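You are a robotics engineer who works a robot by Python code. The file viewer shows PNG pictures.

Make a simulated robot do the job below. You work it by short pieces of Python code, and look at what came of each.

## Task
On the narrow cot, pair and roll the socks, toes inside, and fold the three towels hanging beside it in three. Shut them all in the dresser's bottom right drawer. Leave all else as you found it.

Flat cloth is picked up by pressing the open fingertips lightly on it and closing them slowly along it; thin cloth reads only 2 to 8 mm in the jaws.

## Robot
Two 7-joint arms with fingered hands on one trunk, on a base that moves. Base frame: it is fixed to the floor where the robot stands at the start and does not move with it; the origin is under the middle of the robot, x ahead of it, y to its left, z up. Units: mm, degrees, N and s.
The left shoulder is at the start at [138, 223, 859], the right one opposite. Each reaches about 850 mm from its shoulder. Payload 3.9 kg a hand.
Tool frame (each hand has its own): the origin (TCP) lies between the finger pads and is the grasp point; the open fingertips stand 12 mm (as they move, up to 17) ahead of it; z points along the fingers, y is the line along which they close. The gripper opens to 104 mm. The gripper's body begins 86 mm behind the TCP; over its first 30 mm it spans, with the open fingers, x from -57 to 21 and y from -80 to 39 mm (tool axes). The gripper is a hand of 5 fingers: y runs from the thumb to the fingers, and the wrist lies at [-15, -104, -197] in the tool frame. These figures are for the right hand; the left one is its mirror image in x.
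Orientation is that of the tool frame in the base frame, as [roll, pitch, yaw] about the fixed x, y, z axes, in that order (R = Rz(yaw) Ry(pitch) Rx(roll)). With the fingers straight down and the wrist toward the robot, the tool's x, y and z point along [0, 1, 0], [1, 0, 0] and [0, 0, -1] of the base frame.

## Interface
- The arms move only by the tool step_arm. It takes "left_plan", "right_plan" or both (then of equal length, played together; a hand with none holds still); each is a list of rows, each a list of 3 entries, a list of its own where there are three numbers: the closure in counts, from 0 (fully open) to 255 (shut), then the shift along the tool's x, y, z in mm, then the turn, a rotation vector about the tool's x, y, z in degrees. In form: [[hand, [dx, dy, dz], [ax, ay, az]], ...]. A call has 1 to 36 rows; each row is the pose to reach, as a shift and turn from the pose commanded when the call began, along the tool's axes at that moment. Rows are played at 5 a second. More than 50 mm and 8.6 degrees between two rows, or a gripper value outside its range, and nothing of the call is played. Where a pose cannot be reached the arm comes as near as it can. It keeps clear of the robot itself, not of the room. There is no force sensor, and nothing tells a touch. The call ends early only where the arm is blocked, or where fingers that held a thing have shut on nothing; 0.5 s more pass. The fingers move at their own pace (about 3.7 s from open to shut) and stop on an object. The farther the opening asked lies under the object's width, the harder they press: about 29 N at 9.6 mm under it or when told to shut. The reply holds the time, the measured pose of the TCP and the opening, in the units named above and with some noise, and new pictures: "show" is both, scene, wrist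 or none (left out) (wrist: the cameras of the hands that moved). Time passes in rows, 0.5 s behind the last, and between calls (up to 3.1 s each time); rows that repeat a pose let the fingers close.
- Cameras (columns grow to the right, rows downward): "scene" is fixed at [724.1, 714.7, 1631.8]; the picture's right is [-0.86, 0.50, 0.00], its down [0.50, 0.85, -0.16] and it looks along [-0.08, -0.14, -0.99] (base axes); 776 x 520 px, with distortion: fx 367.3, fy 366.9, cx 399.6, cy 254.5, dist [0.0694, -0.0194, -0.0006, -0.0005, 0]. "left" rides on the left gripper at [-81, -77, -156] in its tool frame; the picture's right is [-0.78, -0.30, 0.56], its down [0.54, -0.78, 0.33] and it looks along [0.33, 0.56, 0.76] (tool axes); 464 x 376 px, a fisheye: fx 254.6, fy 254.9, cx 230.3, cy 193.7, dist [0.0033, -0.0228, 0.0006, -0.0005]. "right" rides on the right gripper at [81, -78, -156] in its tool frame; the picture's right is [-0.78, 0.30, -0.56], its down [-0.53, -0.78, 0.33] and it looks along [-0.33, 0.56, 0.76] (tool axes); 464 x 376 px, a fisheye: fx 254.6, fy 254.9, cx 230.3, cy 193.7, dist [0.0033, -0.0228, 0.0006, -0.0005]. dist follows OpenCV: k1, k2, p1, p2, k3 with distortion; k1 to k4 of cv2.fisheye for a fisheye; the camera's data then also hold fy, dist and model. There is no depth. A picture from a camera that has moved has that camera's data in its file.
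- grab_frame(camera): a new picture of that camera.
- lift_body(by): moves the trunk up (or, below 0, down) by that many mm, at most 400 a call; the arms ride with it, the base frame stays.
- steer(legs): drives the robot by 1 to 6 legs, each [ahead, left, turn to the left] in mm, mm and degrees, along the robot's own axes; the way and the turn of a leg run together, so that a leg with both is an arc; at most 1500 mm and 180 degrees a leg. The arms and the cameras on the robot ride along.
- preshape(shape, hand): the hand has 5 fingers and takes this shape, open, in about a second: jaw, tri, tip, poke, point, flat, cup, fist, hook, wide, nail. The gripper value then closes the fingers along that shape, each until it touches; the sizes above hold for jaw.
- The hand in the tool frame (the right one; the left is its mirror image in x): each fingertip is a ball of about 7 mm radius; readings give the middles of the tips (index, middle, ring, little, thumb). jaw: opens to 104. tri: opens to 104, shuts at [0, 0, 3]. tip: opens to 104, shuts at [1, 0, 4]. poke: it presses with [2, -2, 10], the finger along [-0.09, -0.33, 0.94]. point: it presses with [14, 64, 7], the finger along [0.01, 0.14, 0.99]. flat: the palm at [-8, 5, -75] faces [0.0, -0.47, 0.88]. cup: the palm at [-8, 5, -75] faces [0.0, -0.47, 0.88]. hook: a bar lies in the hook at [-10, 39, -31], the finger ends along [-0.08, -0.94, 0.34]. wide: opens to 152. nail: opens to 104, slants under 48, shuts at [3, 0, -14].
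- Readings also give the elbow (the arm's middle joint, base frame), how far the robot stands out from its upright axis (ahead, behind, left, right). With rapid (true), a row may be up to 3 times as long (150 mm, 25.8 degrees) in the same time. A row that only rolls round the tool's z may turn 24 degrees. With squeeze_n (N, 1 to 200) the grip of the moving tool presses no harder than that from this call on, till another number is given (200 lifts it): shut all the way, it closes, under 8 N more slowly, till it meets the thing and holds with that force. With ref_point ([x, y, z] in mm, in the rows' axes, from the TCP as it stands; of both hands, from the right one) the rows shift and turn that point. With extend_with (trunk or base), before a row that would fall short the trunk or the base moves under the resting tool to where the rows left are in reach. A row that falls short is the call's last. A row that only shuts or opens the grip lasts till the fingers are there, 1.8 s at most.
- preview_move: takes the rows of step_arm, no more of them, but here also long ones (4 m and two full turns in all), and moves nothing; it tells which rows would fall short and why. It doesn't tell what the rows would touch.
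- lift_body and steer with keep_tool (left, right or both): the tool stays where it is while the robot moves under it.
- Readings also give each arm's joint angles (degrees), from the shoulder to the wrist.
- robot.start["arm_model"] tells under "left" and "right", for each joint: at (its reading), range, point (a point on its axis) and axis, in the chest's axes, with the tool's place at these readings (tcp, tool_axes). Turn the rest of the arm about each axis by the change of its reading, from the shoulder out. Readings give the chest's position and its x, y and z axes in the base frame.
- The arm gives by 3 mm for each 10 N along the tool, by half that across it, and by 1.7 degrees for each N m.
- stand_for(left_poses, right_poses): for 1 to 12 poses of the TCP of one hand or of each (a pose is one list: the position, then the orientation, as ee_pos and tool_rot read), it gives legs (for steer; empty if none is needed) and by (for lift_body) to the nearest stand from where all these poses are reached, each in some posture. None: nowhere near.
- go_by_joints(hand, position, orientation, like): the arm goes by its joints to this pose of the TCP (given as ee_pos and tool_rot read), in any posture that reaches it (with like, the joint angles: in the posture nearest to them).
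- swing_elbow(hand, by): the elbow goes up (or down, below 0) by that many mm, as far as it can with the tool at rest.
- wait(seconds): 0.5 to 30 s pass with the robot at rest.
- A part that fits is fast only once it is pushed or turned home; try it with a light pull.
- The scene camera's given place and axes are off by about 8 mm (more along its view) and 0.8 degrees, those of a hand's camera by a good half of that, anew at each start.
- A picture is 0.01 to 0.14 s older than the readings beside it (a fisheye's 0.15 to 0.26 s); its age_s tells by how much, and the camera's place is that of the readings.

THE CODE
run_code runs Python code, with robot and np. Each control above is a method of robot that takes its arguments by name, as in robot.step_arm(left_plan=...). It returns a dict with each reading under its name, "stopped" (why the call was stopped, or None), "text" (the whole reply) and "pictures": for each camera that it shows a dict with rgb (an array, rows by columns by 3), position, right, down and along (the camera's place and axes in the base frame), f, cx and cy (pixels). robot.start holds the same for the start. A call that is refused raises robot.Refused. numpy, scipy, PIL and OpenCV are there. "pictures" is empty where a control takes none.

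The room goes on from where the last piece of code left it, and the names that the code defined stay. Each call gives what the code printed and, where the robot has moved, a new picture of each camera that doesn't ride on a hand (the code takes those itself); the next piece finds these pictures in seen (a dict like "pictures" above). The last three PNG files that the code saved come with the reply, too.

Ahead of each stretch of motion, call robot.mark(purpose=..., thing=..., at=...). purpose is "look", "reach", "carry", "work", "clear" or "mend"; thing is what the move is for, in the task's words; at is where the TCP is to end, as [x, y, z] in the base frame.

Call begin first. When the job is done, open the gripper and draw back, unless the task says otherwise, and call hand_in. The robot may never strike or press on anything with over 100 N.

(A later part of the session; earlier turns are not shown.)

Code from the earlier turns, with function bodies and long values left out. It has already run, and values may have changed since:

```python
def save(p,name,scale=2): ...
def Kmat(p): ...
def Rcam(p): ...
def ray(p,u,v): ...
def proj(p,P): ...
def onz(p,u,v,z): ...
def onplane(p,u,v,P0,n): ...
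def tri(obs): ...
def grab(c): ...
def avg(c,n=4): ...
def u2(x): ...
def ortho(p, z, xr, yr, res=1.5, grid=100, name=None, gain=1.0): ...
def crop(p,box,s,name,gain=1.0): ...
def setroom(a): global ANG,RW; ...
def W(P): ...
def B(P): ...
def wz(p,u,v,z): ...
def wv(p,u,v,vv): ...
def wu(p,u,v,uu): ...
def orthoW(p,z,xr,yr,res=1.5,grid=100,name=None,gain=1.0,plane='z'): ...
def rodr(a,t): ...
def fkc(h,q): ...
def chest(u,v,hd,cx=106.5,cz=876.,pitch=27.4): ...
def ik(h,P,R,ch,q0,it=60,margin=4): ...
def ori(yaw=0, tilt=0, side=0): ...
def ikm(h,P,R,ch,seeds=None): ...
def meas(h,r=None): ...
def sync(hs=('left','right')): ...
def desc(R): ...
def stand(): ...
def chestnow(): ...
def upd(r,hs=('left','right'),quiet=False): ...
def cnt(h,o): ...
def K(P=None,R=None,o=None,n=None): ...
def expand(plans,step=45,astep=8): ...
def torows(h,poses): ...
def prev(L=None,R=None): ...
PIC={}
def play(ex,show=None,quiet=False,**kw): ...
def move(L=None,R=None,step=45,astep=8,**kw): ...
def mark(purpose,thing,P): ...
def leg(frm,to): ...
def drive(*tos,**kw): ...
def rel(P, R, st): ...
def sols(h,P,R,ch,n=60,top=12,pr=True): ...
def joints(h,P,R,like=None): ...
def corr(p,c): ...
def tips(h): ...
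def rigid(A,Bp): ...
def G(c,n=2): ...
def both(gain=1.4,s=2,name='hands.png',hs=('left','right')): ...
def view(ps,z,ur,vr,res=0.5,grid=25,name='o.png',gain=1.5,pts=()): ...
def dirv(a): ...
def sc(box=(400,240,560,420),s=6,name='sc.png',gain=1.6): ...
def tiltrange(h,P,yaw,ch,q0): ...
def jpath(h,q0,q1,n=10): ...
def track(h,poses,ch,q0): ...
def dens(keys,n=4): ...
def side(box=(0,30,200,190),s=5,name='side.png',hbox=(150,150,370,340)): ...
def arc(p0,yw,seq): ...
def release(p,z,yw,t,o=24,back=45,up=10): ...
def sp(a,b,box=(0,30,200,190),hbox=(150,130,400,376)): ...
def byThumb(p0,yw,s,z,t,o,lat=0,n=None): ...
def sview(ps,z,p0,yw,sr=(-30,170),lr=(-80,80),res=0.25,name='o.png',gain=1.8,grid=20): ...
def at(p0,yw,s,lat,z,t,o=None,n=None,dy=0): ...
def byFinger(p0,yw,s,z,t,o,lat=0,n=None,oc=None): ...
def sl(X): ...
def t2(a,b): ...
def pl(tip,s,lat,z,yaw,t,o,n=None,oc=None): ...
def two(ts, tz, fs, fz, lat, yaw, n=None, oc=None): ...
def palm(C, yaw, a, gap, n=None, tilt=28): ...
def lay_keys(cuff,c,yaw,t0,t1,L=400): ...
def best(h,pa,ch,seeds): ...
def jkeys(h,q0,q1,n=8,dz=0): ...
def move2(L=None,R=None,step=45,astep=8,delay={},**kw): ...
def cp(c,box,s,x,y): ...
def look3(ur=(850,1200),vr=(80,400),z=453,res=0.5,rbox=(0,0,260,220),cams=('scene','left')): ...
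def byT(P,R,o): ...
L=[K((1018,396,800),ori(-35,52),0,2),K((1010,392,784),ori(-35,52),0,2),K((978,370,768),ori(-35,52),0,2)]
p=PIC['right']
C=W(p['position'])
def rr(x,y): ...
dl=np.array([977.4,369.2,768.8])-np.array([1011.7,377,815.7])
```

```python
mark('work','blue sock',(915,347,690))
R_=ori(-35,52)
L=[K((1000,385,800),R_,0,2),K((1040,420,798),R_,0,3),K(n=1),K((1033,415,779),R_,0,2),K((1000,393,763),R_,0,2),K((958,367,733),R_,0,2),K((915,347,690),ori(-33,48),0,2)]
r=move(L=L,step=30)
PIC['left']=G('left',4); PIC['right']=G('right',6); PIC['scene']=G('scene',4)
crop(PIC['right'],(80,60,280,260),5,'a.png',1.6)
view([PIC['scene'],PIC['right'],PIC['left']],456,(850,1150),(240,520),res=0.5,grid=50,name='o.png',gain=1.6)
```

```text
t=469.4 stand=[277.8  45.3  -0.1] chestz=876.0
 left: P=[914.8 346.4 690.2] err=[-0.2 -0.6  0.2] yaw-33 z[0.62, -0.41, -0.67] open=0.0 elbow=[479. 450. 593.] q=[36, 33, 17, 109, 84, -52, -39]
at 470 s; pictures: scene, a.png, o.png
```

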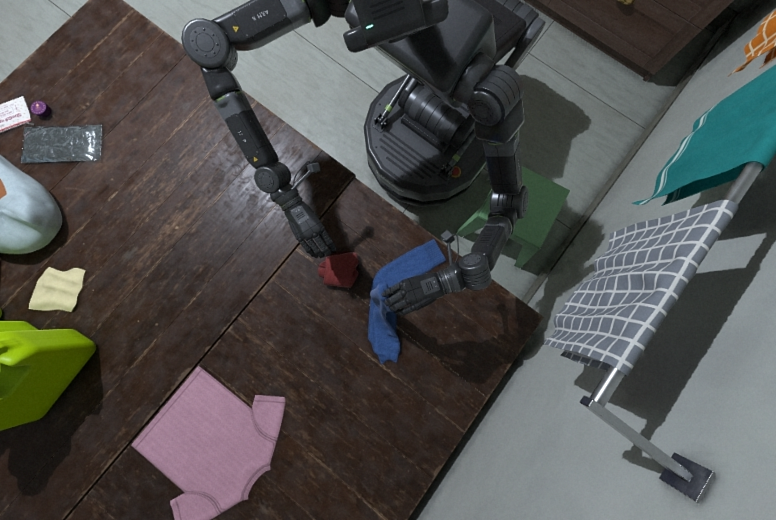

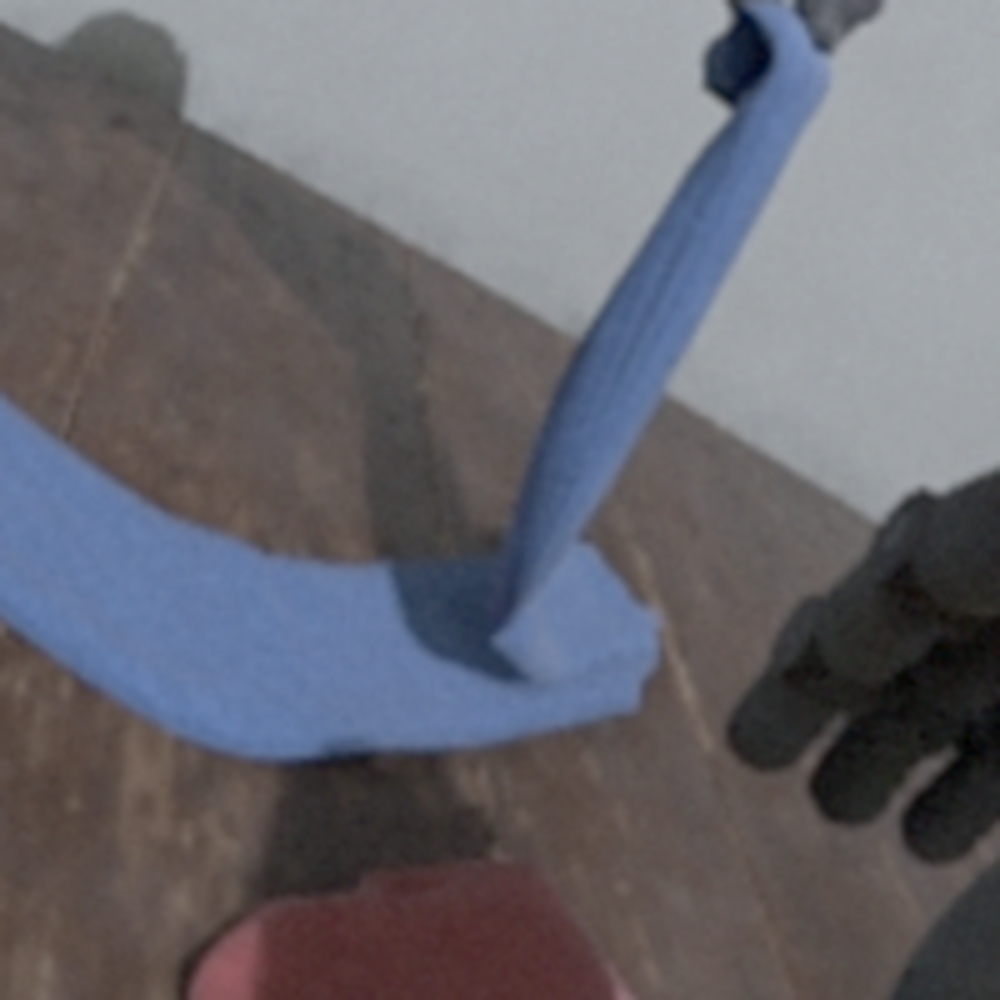

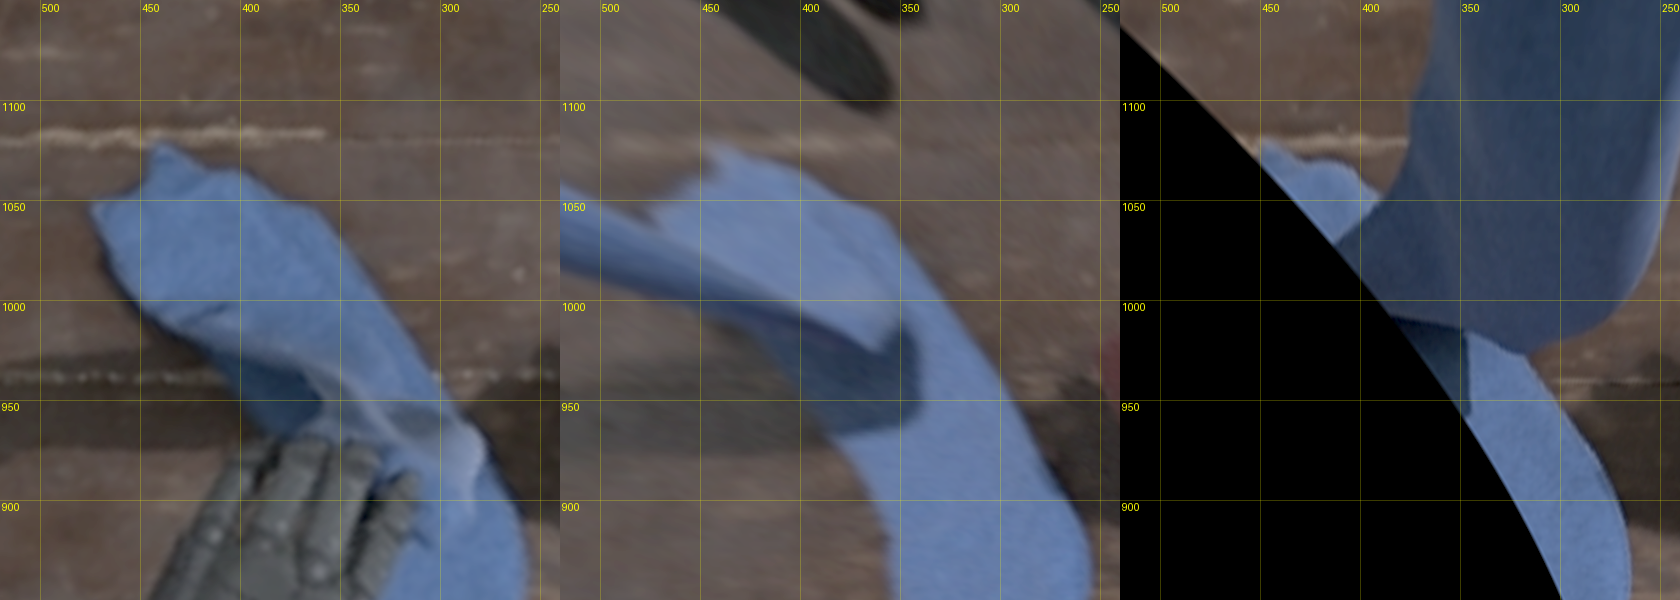

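```python
mark('mend','blue sock',(907,320,690))
R_=ori(-35,52)
L=[K((965,375,745),R_,0),K((1012,398,800),R_,0,3),K((1031,389,798),R_,0,2),K(n=1),K((1024,384,779),R_,0,2),K((991,362,763),R_,0,2),K((949,337,733),R_,0,2),K((907,320,688),ori(-33,48),0,2)]
r=move(L=L,step=30)
PIC['left']=G('left',4); PIC['right']=G('right',6); PIC['scene']=G('scene',4)
crop(PIC['right'],(80,60,280,260),5,'a.png',1.6)
view([PIC['scene'],PIC['right'],PIC['left']],456,(850,1150),(240,520),res=0.5,grid=50,name='o.png',gain=1.6)
```

```text
t=473.9 stand=[277.8  45.3  -0.1] chestz=876.0
 left: P=[906.6 319.  688.3] err=[-0.4 -1.   0.3] yaw-33 z[0.62, -0.41, -0.67] open=0.0 elbow=[470. 448. 589.] q=[34, 33, 14, 114, 79, -48, -34]
at 474 s; pictures: scene, a.png, o.png
```

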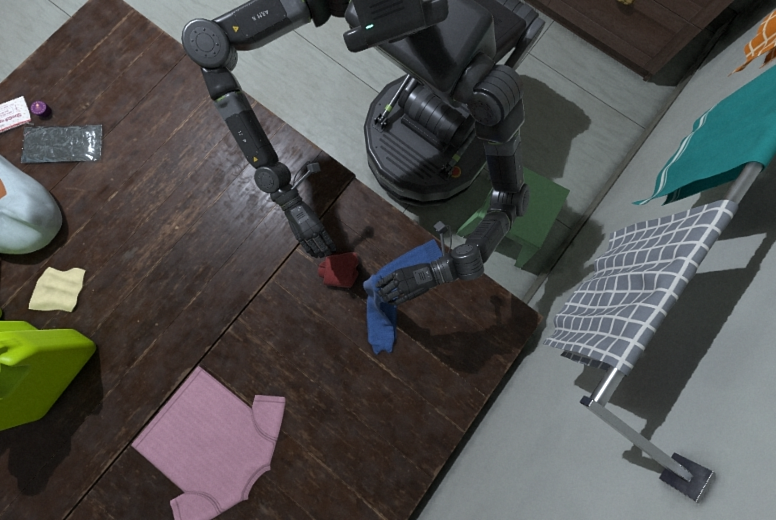

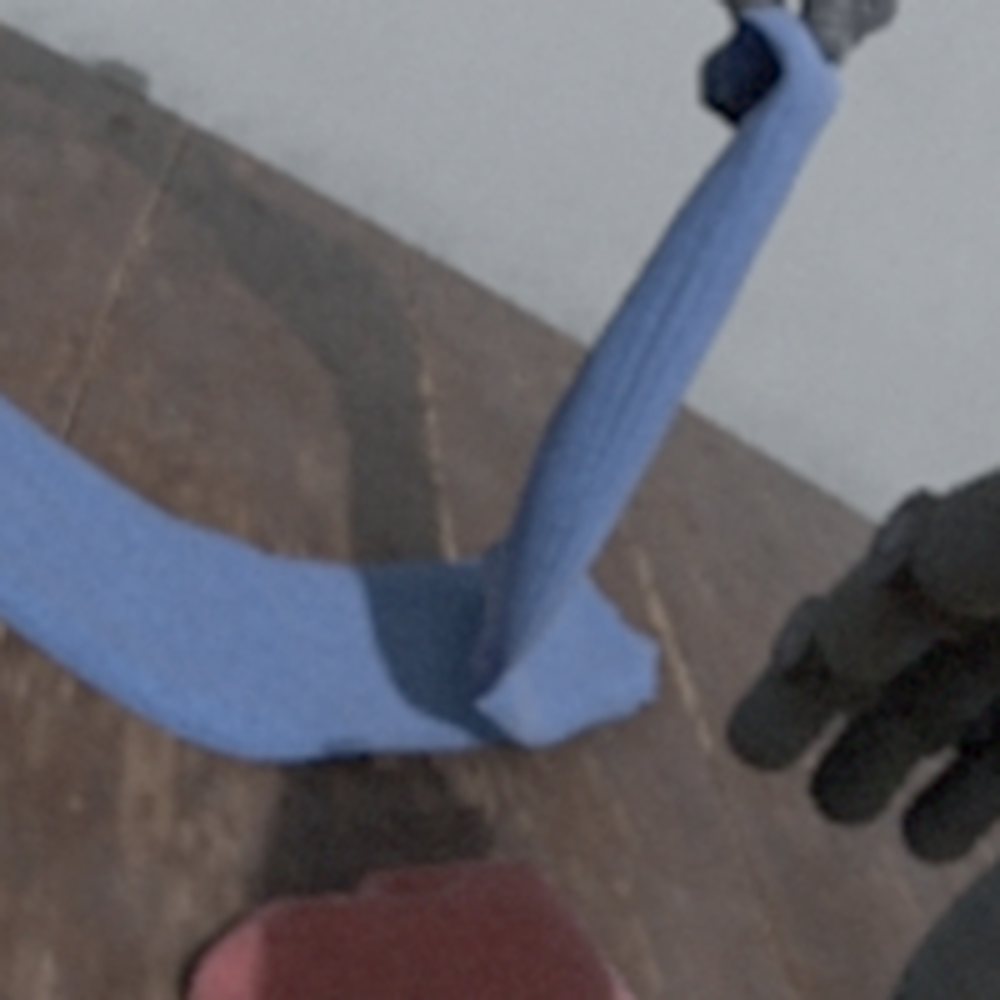

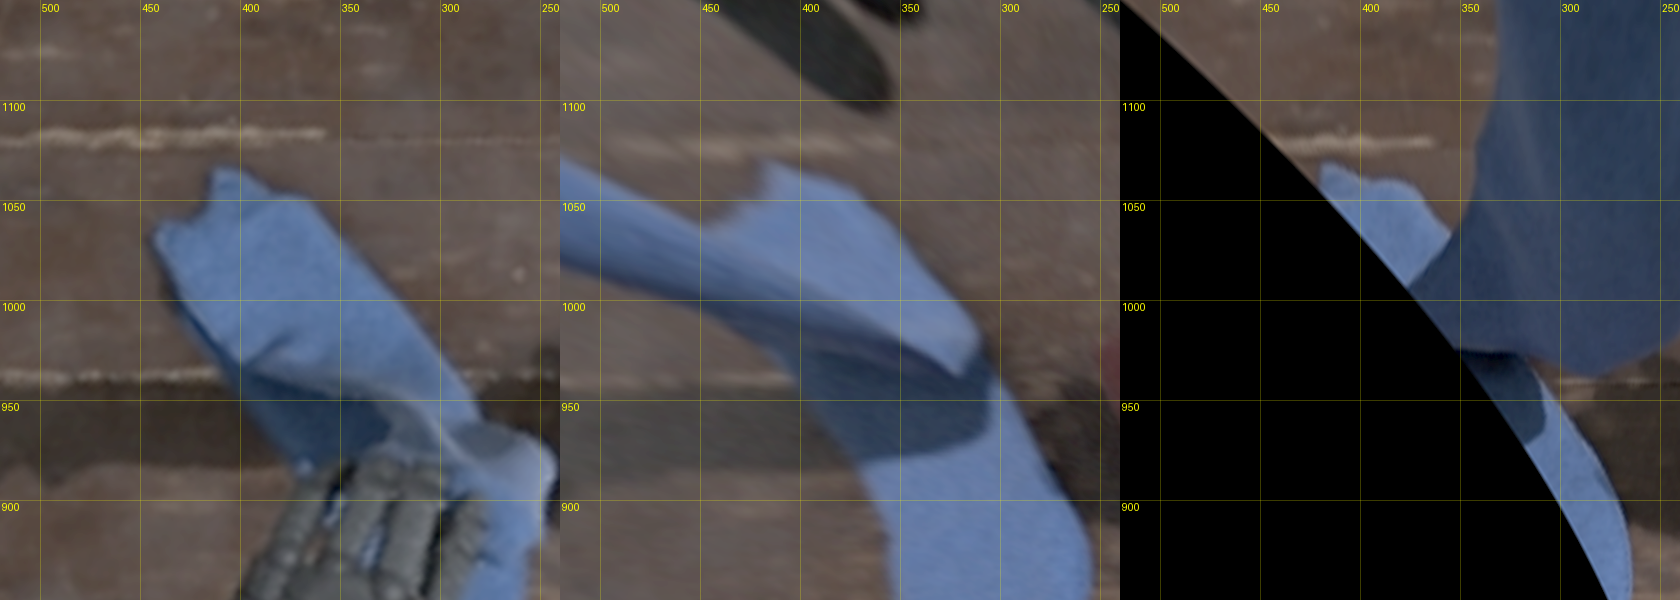

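```python
mark('work','blue sock',(800,338,562))
L=[K((872,320,646),ori(-30,44),0,2),K((836,325,602),ori(-26,40),0,2),K((800,337,560),ori(-23,36),0,2)]
r=move(L=L,step=30)
PIC['left']=G('left',4); PIC['right']=G('right',6); PIC['scene']=G('scene',4)
crop(PIC['right'],(10,40,230,240),5,'a.png',1.6)
view([PIC['scene'],PIC['right'],PIC['left']],456,(640,1100),(220,500),res=0.5,grid=50,name='o.png',gain=1.6)
```

```text
t=476.1 stand=[277.8  45.3  -0.1] chestz=876.4
 left: P=[800.1 335.9 560.6] err=[ 0.1 -1.1  0.6] yaw-23 z[0.54, -0.23, -0.81] open=0.0 elbow=[329. 408. 577.] q=[6, 24, 21, 126, 67, -43, -35]
at 476 s; pictures: scene, a.png, o.png
```

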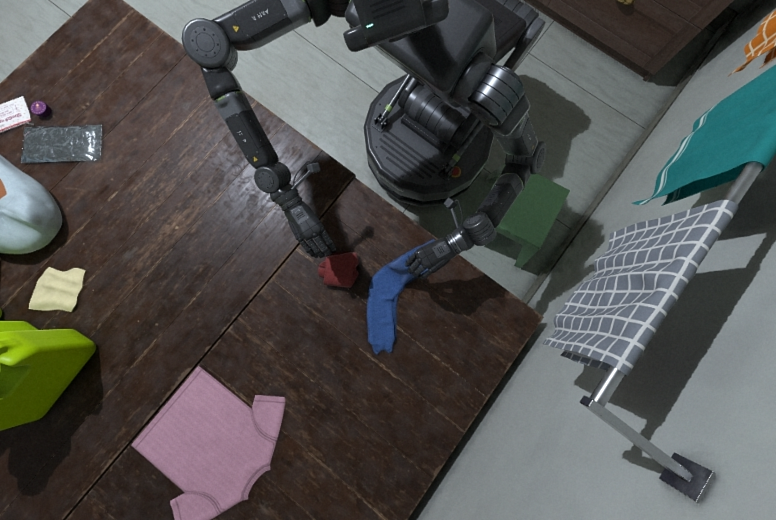

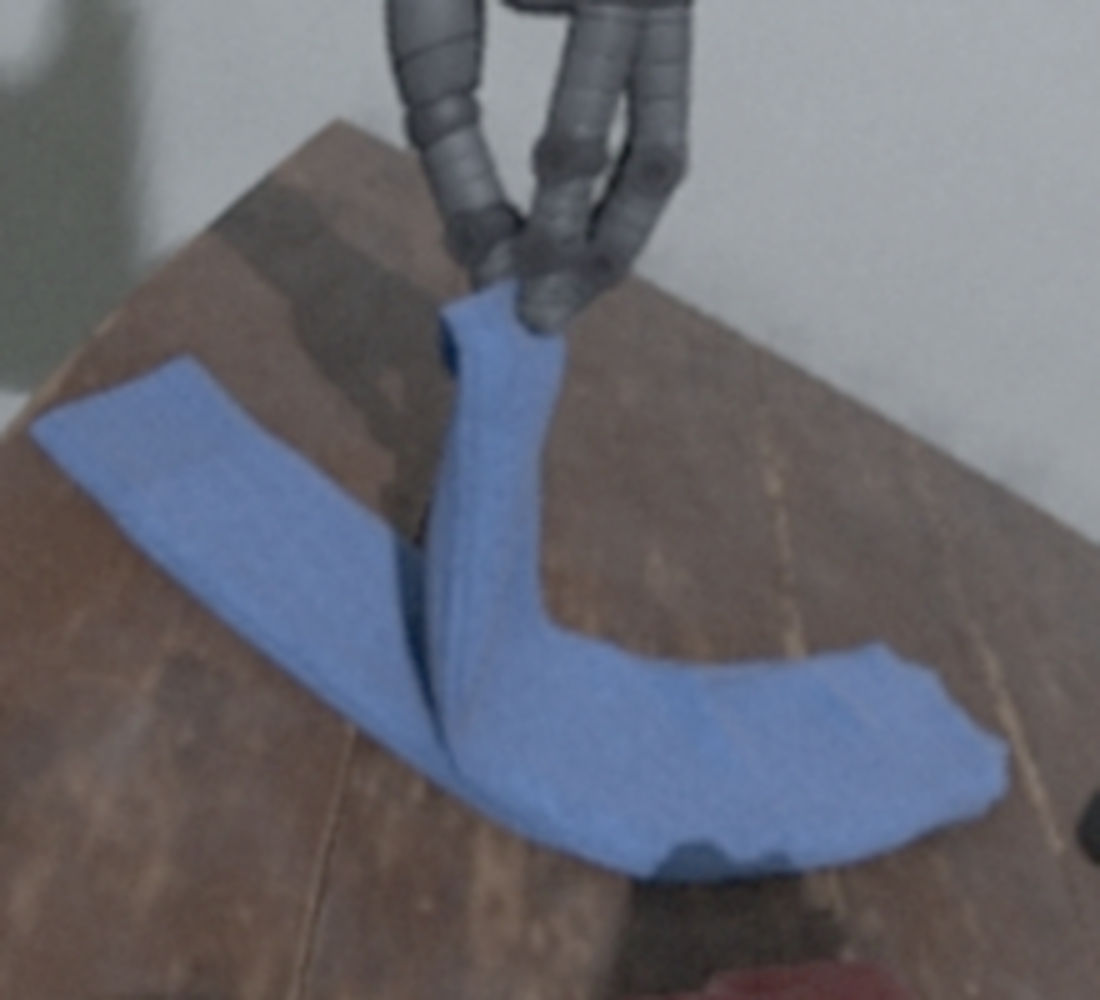

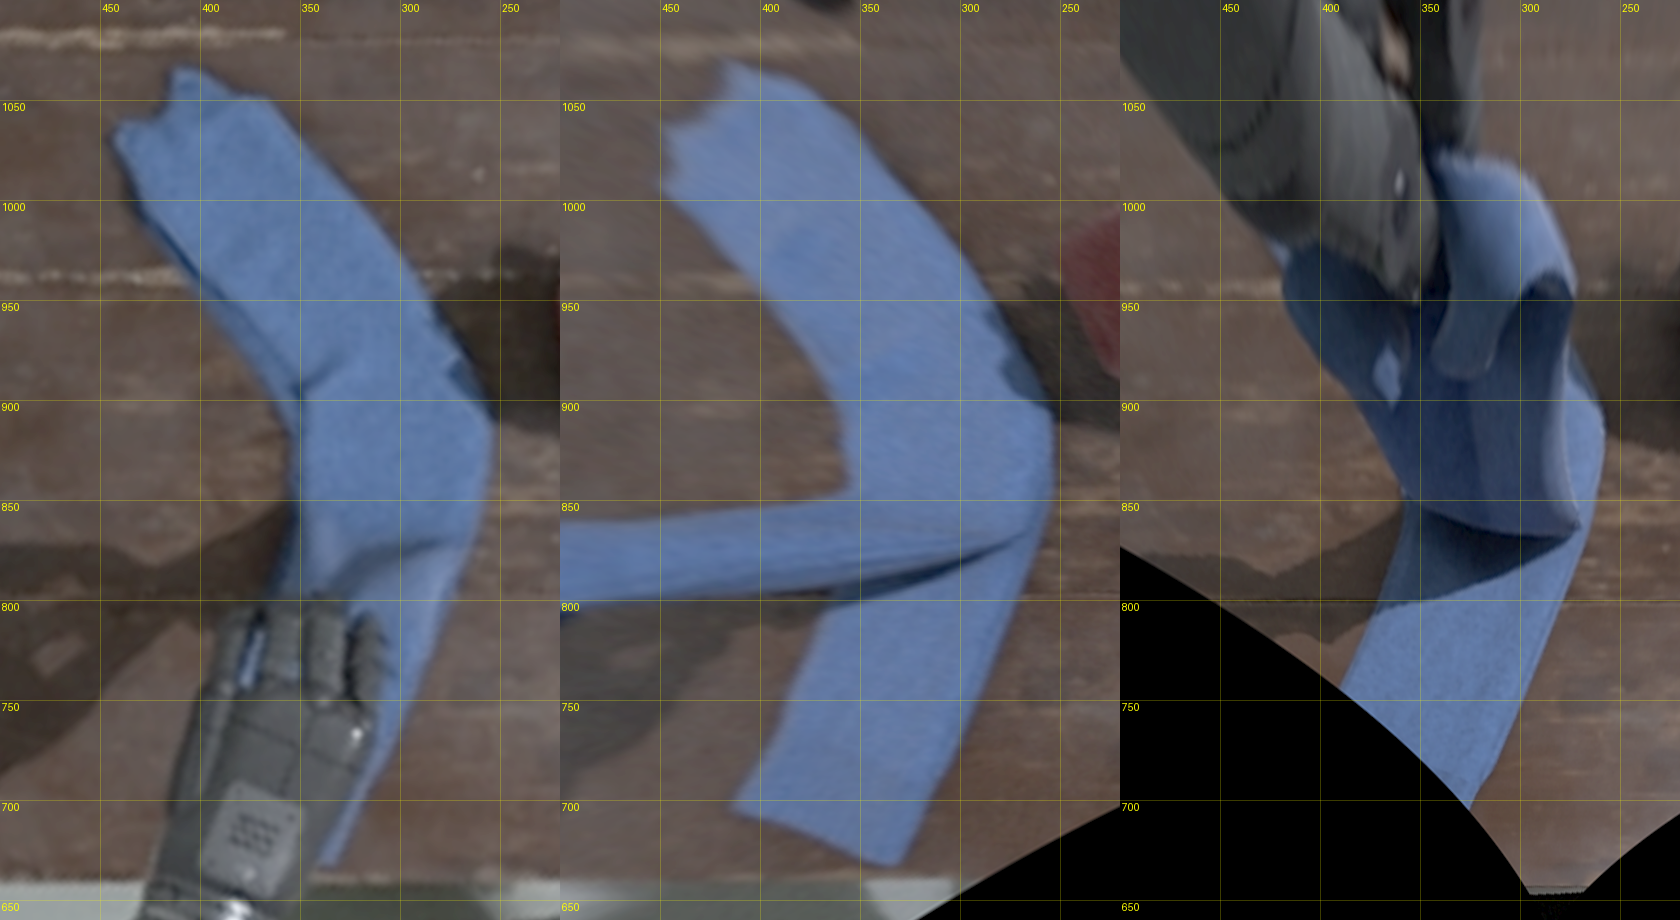

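```python
p0=np.array([731.,355.]); yw=-20; d_=dirv(yw)
mark('work','blue sock',(731,355,474))
L=[K((764,346,526),ori(-21,24),0,2),K((736,354,496),ori(-20,6),0,3),K((731,355,476),ori(-20,-6),0,2),two(22,472,-6,473,0,-20,n=2),two(42,469,-4,472,0,-20,n=3)]
r=move(L=L,step=30)
mark('clear','blue sock',(760,365,560))
r=move(L=[K((712,362,505),ori(-18,4),40,2),K((760,372,565),ori(-5,8),46,2)])
PIC['left']=G('left',4); PIC['right']=G('right',6); PIC['scene']=G('scene',4)
crop(PIC['right'],(0,60,220,240),5,'a.png',1.6)
view([PIC['scene'],PIC['right'],PIC['left']],456,(640,1100),(220,500),res=0.5,grid=50,name='o.png',gain=1.6)
```

```text
t=479.2 stand=[277.8  45.3  -0.1] chestz=876.6
 left: P=[712.4 360.6 474.3] err=[-0.5 -1.   0.3] yaw-20 z[0.08, -0.03, -1.0] open=31.1 elbow=[307. 430. 597.] q=[0, 29, 19, 129, 46, -65, -16]
t=480.4 stand=[277.8  45.3   0. ] chestz=876.5
 left: P=[759.6 371.1 565.4] err=[-0.4 -0.9  0.4] yaw-5 z[0.14, -0.01, -0.99] open=44.9 elbow=[379. 437. 581.] q=[15, 30, 19, 137, 36, -82, 6]
at 480 s; pictures: scene, a.png, o.png
```

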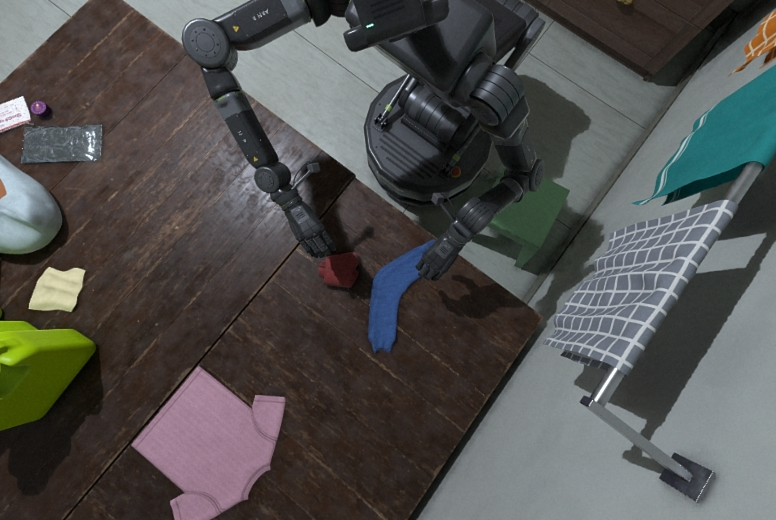

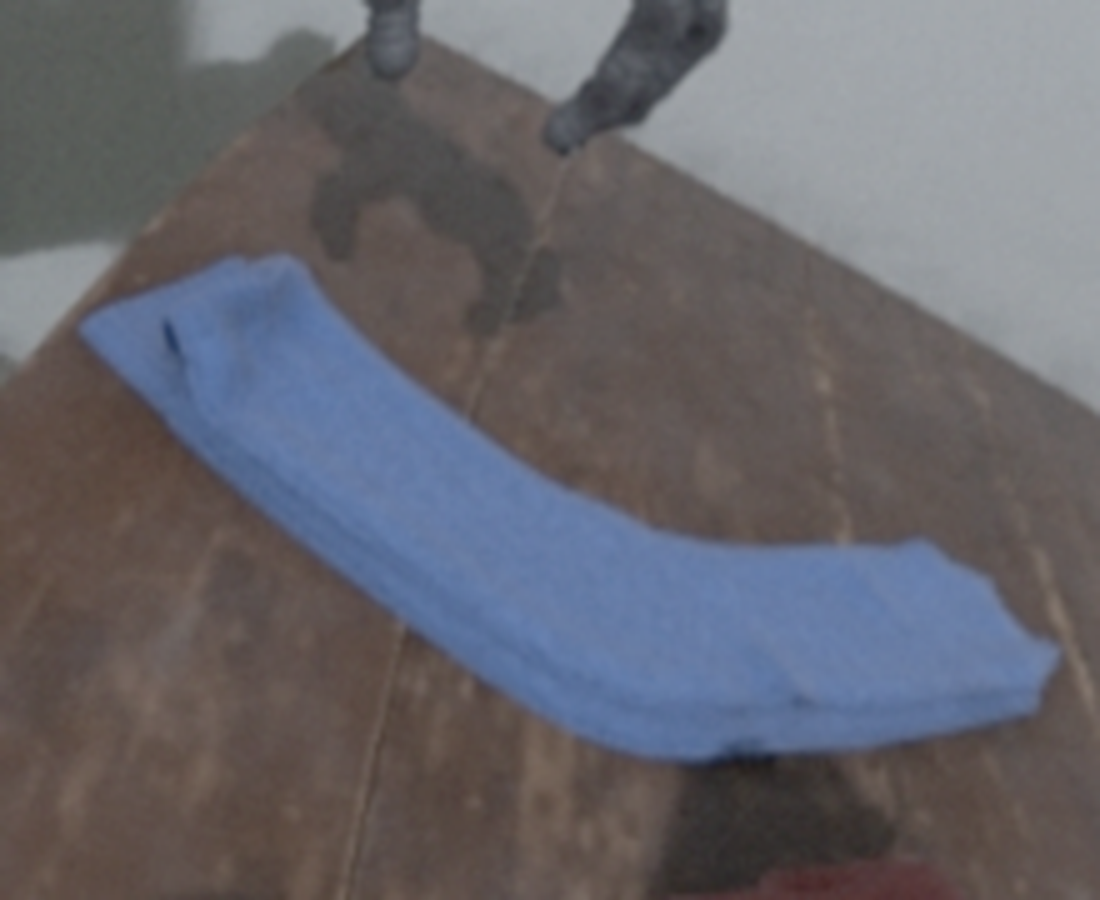

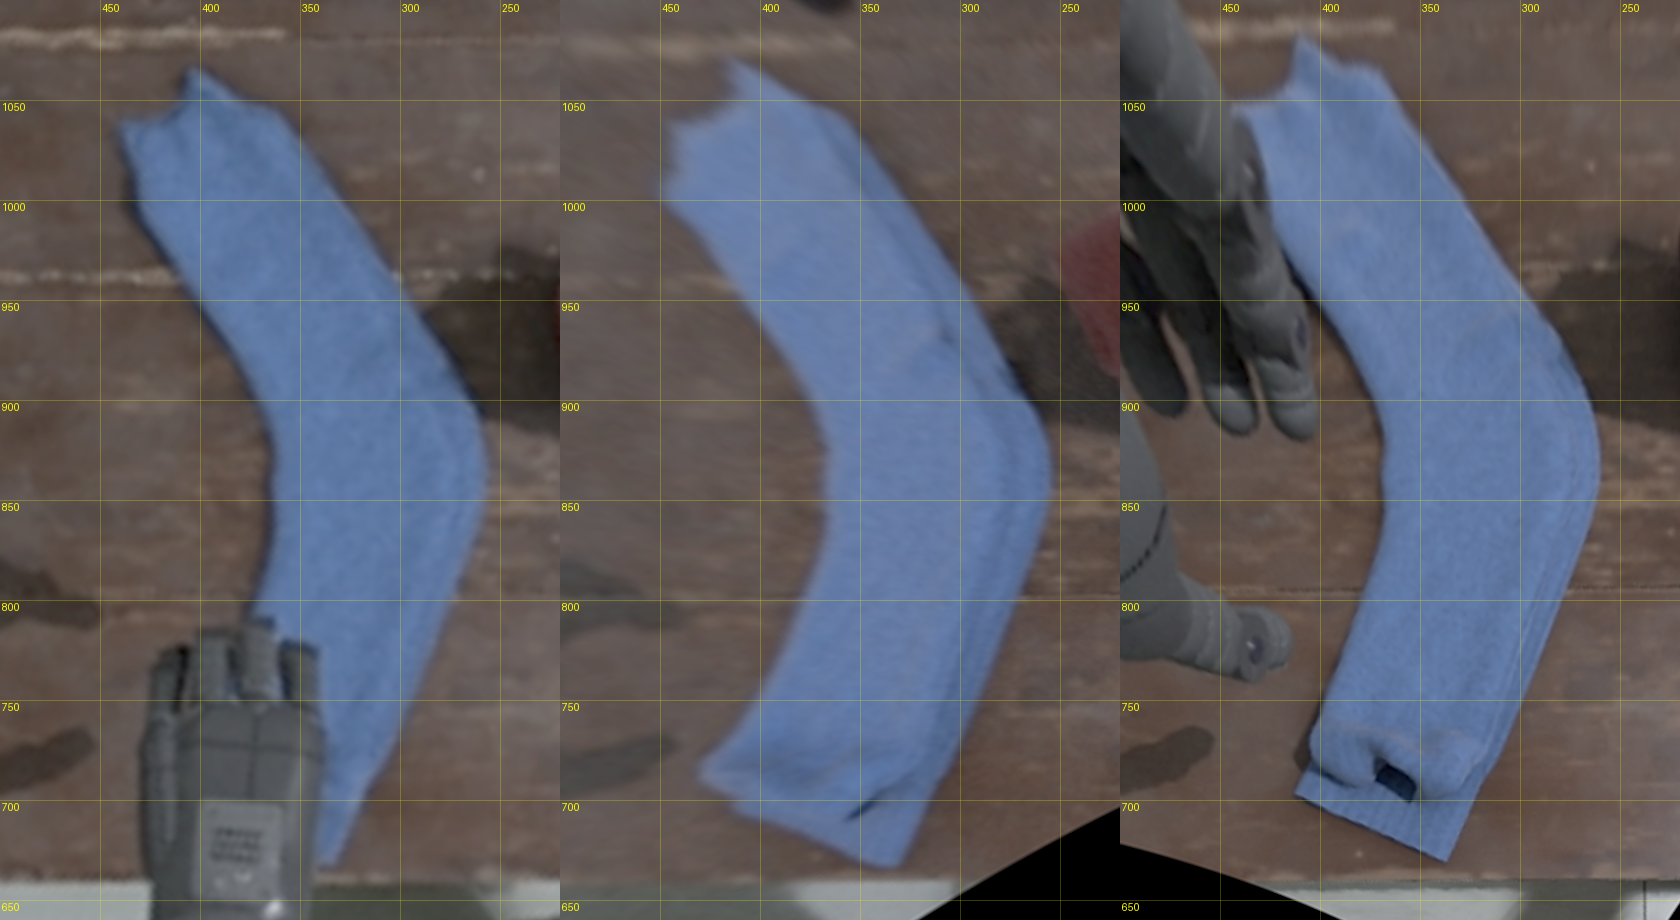

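```python
import linecache
ks=[k for k in linecache.cache if not k.endswith('.py')]
print(len(ks), ks[:3], ks[-3:])
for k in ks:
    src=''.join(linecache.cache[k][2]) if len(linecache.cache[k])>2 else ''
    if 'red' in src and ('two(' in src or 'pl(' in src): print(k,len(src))
```

```text
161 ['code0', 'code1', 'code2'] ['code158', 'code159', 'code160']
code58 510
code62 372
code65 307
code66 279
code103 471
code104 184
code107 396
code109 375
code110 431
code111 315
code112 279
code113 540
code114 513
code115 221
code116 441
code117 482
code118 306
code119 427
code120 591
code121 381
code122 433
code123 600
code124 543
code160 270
at 480 s; pictures: none, as the robot has not moved
```

```python
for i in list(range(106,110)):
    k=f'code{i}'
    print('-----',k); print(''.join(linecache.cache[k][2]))
p0=np.array([1053.,423.]); yw=36; d_=dirv(yw)
sview([PIC['scene'],PIC['left'],PIC['right']],457,p0,yw,sr=(-30,420),lr=(-90,170),res=0.45)
```

```text
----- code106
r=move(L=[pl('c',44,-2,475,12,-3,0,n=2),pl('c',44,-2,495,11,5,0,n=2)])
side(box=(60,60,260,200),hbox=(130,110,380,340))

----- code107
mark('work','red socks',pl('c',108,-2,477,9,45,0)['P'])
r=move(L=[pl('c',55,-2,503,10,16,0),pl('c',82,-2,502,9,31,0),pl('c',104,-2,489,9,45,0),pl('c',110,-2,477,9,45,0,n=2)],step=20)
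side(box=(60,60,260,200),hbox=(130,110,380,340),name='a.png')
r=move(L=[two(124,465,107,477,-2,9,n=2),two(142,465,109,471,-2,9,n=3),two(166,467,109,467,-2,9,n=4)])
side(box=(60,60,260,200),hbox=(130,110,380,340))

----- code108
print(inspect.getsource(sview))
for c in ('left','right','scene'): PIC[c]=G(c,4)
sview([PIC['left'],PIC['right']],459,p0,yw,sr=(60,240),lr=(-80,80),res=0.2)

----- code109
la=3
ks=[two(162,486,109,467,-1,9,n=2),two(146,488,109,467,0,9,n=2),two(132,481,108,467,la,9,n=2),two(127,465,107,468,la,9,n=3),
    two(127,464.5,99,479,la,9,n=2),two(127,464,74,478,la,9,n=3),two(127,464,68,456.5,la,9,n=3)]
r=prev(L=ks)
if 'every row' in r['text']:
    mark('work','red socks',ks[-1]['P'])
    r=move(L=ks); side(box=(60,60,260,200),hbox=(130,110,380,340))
at 480 s; pictures: o.png
```

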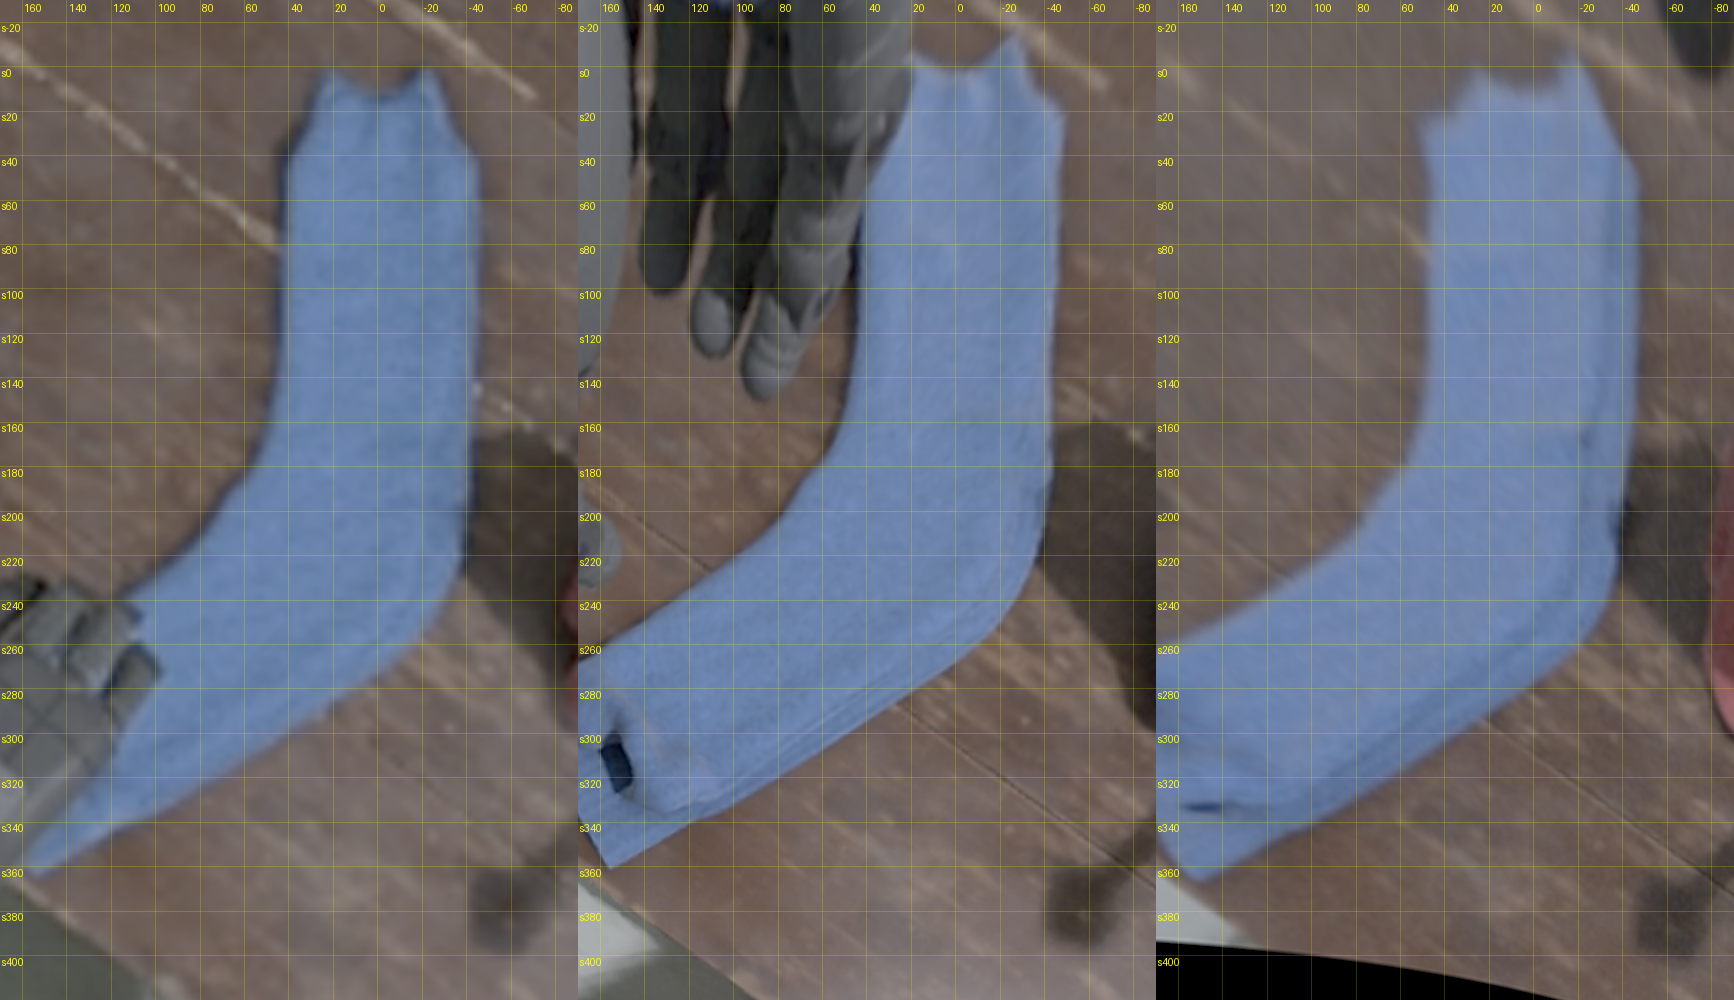

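```python
p0=np.array([1053.,423.]); yw=36; d_=dirv(yw); la=-6; y=36
kpre=two(62,492,-20,486,la,y)
ks=[K((890,385,560),ori(16,2),58),kpre,two(62,470,-17,464,la,y,n=2)]
r=prev(L=ks+[two(62,462,-15,456.3,la,y),pl('c',48,la,461,y,-5,0),pl('c',108,la,477,y,45,0)])
if 'every row' in r['text']:
    mark('reach','blue socks toes',ks[-1]['P'])
    r=move(L=ks,squeeze_n=22)
    PIC['left']=G('left',4); sview([PIC['left'],G('right',5)],457,p0,yw,sr=(-50,150),lr=(-80,80),res=0.25)
    side(box=(100,80,300,230),hbox=(130,110,380,340))
```

```text
every row is in reach
left fingertips at the last pose, as now bent (base frame): [[783.0, 710.0, 496.0], [769.0, 719.0, 496.0], [753.0, 726.0, 499.0], [736.0, 727.0, 509.0], [754.0, 676.0, 453.0]]
t=482.6 stand=[277.8  45.3  -0.1] chestz=875.6
 left: P=[1039.1  403.8  471.2] err=[ 0.6 -1.2  0.7] yaw36 z[-0.05, -0.04, -1.0] open=64.9 elbow=[652. 346. 641.] q=[71, 14, -7, 58, -4, -73, 35]
at 483 s; pictures: scene, o.png, side.png
```

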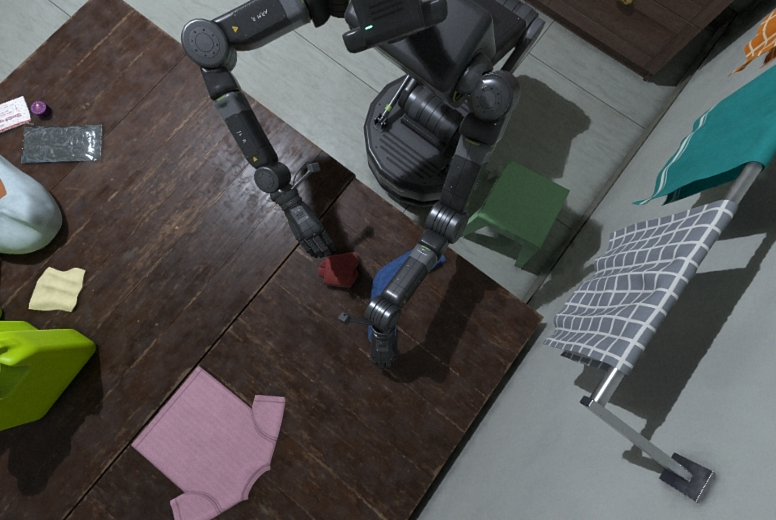

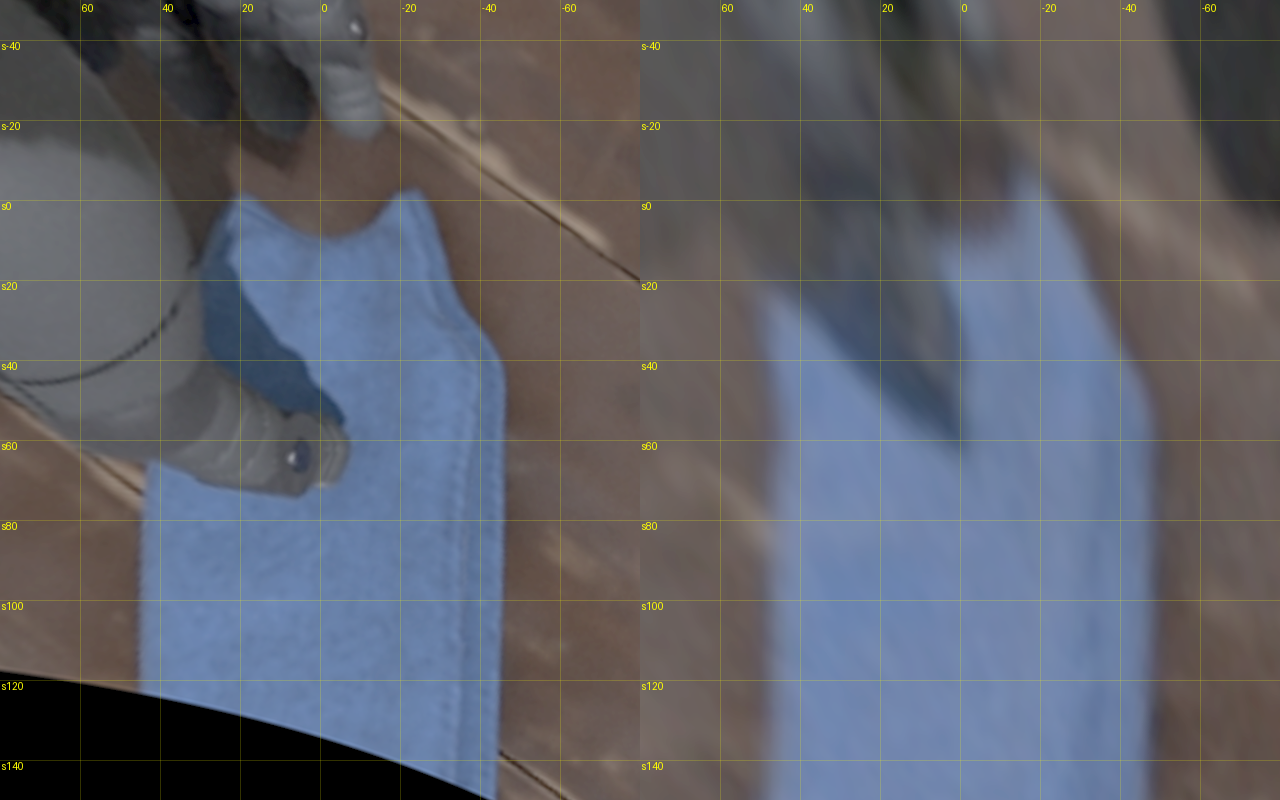

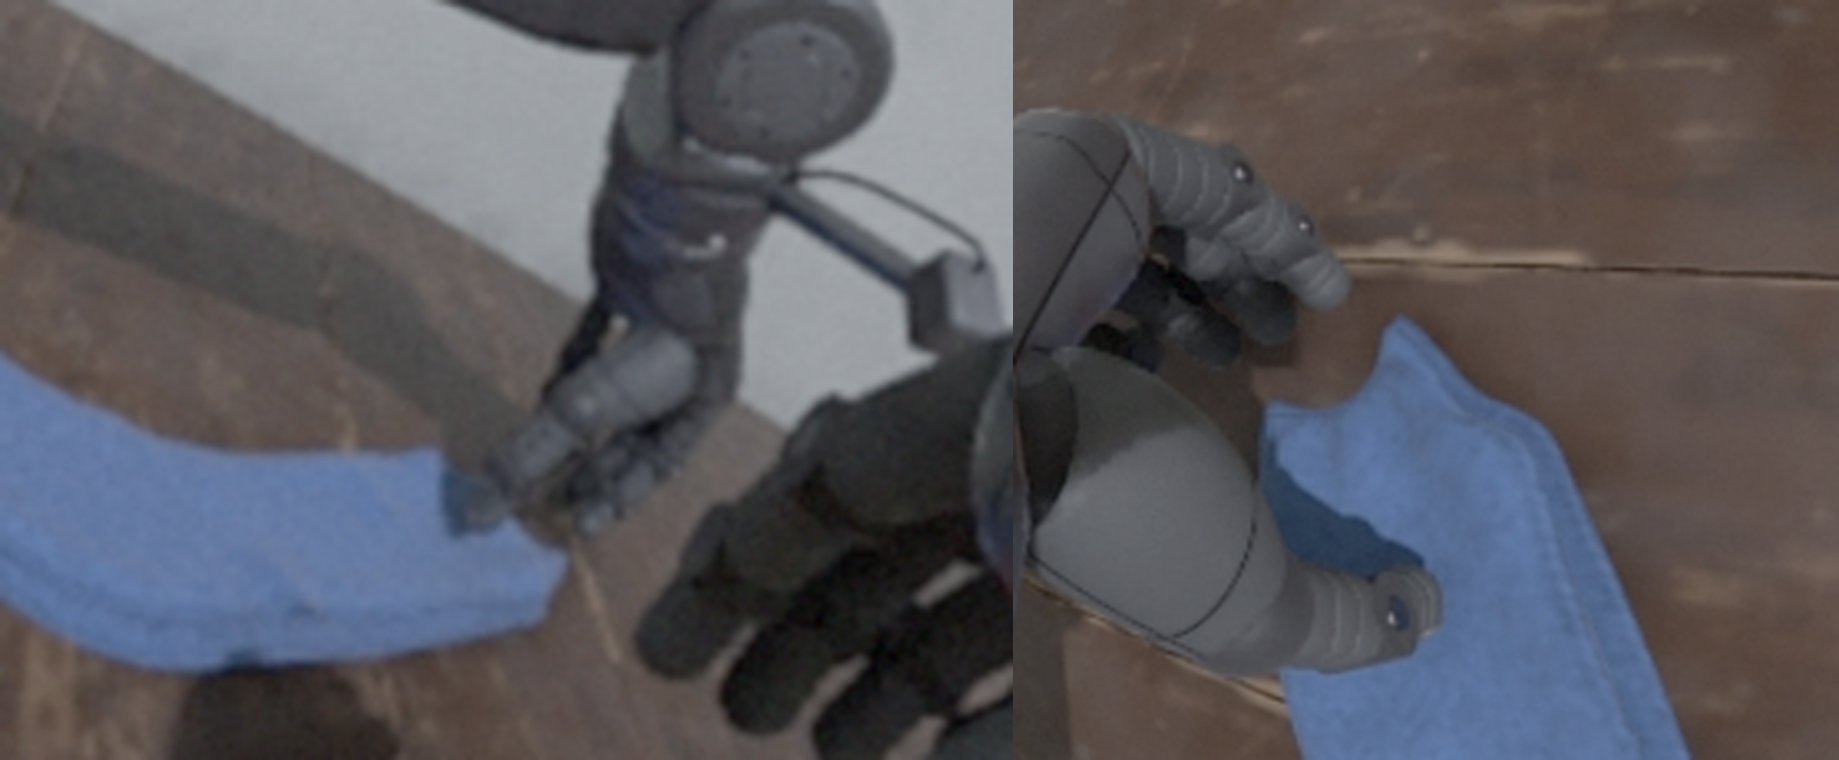

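```python
la=-4
mark('work','blue socks toes',pl('c',50,la,461,y,-5,0)['P'])
r=move(L=[two(62,461,-8,456.3,la,y,n=2),two(62,461,20,456.3,la,y,n=6)])
side(box=(100,80,300,230),hbox=(130,110,380,340),name='a.png')
r=move(L=[two(61,458.5,23,456.3,la,y,n=1),two(59,459,39,456.5,la,y,n=4),pl('c',49,la,461,y,-5,0,n=3),K(n=2)])
side(box=(100,80,300,230),hbox=(130,110,380,340))
```

```text
t=484.7 stand=[277.8  45.3  -0.1] chestz=875.6
 left: P=[1023.   394.6  462.4] err=[ 0.5 -1.2  0.3] yaw36 z[-0.07, -0.05, -1.0] open=18.8 elbow=[640. 345. 630.] q=[68, 14, -6, 62, -3, -75, 36]
t=487.8 stand=[277.8  45.3  -0.1] chestz=875.7
 left: P=[1016.3  388.8  463.1] err=[ 0.6 -2.2  2.1] yaw36 z[-0.07, -0.05, -1.0] open=5.6 elbow=[634. 344. 623.] q=[66, 14, -6, 65, -3, -76, 36]
at 488 s; pictures: scene, a.png, side.png
```

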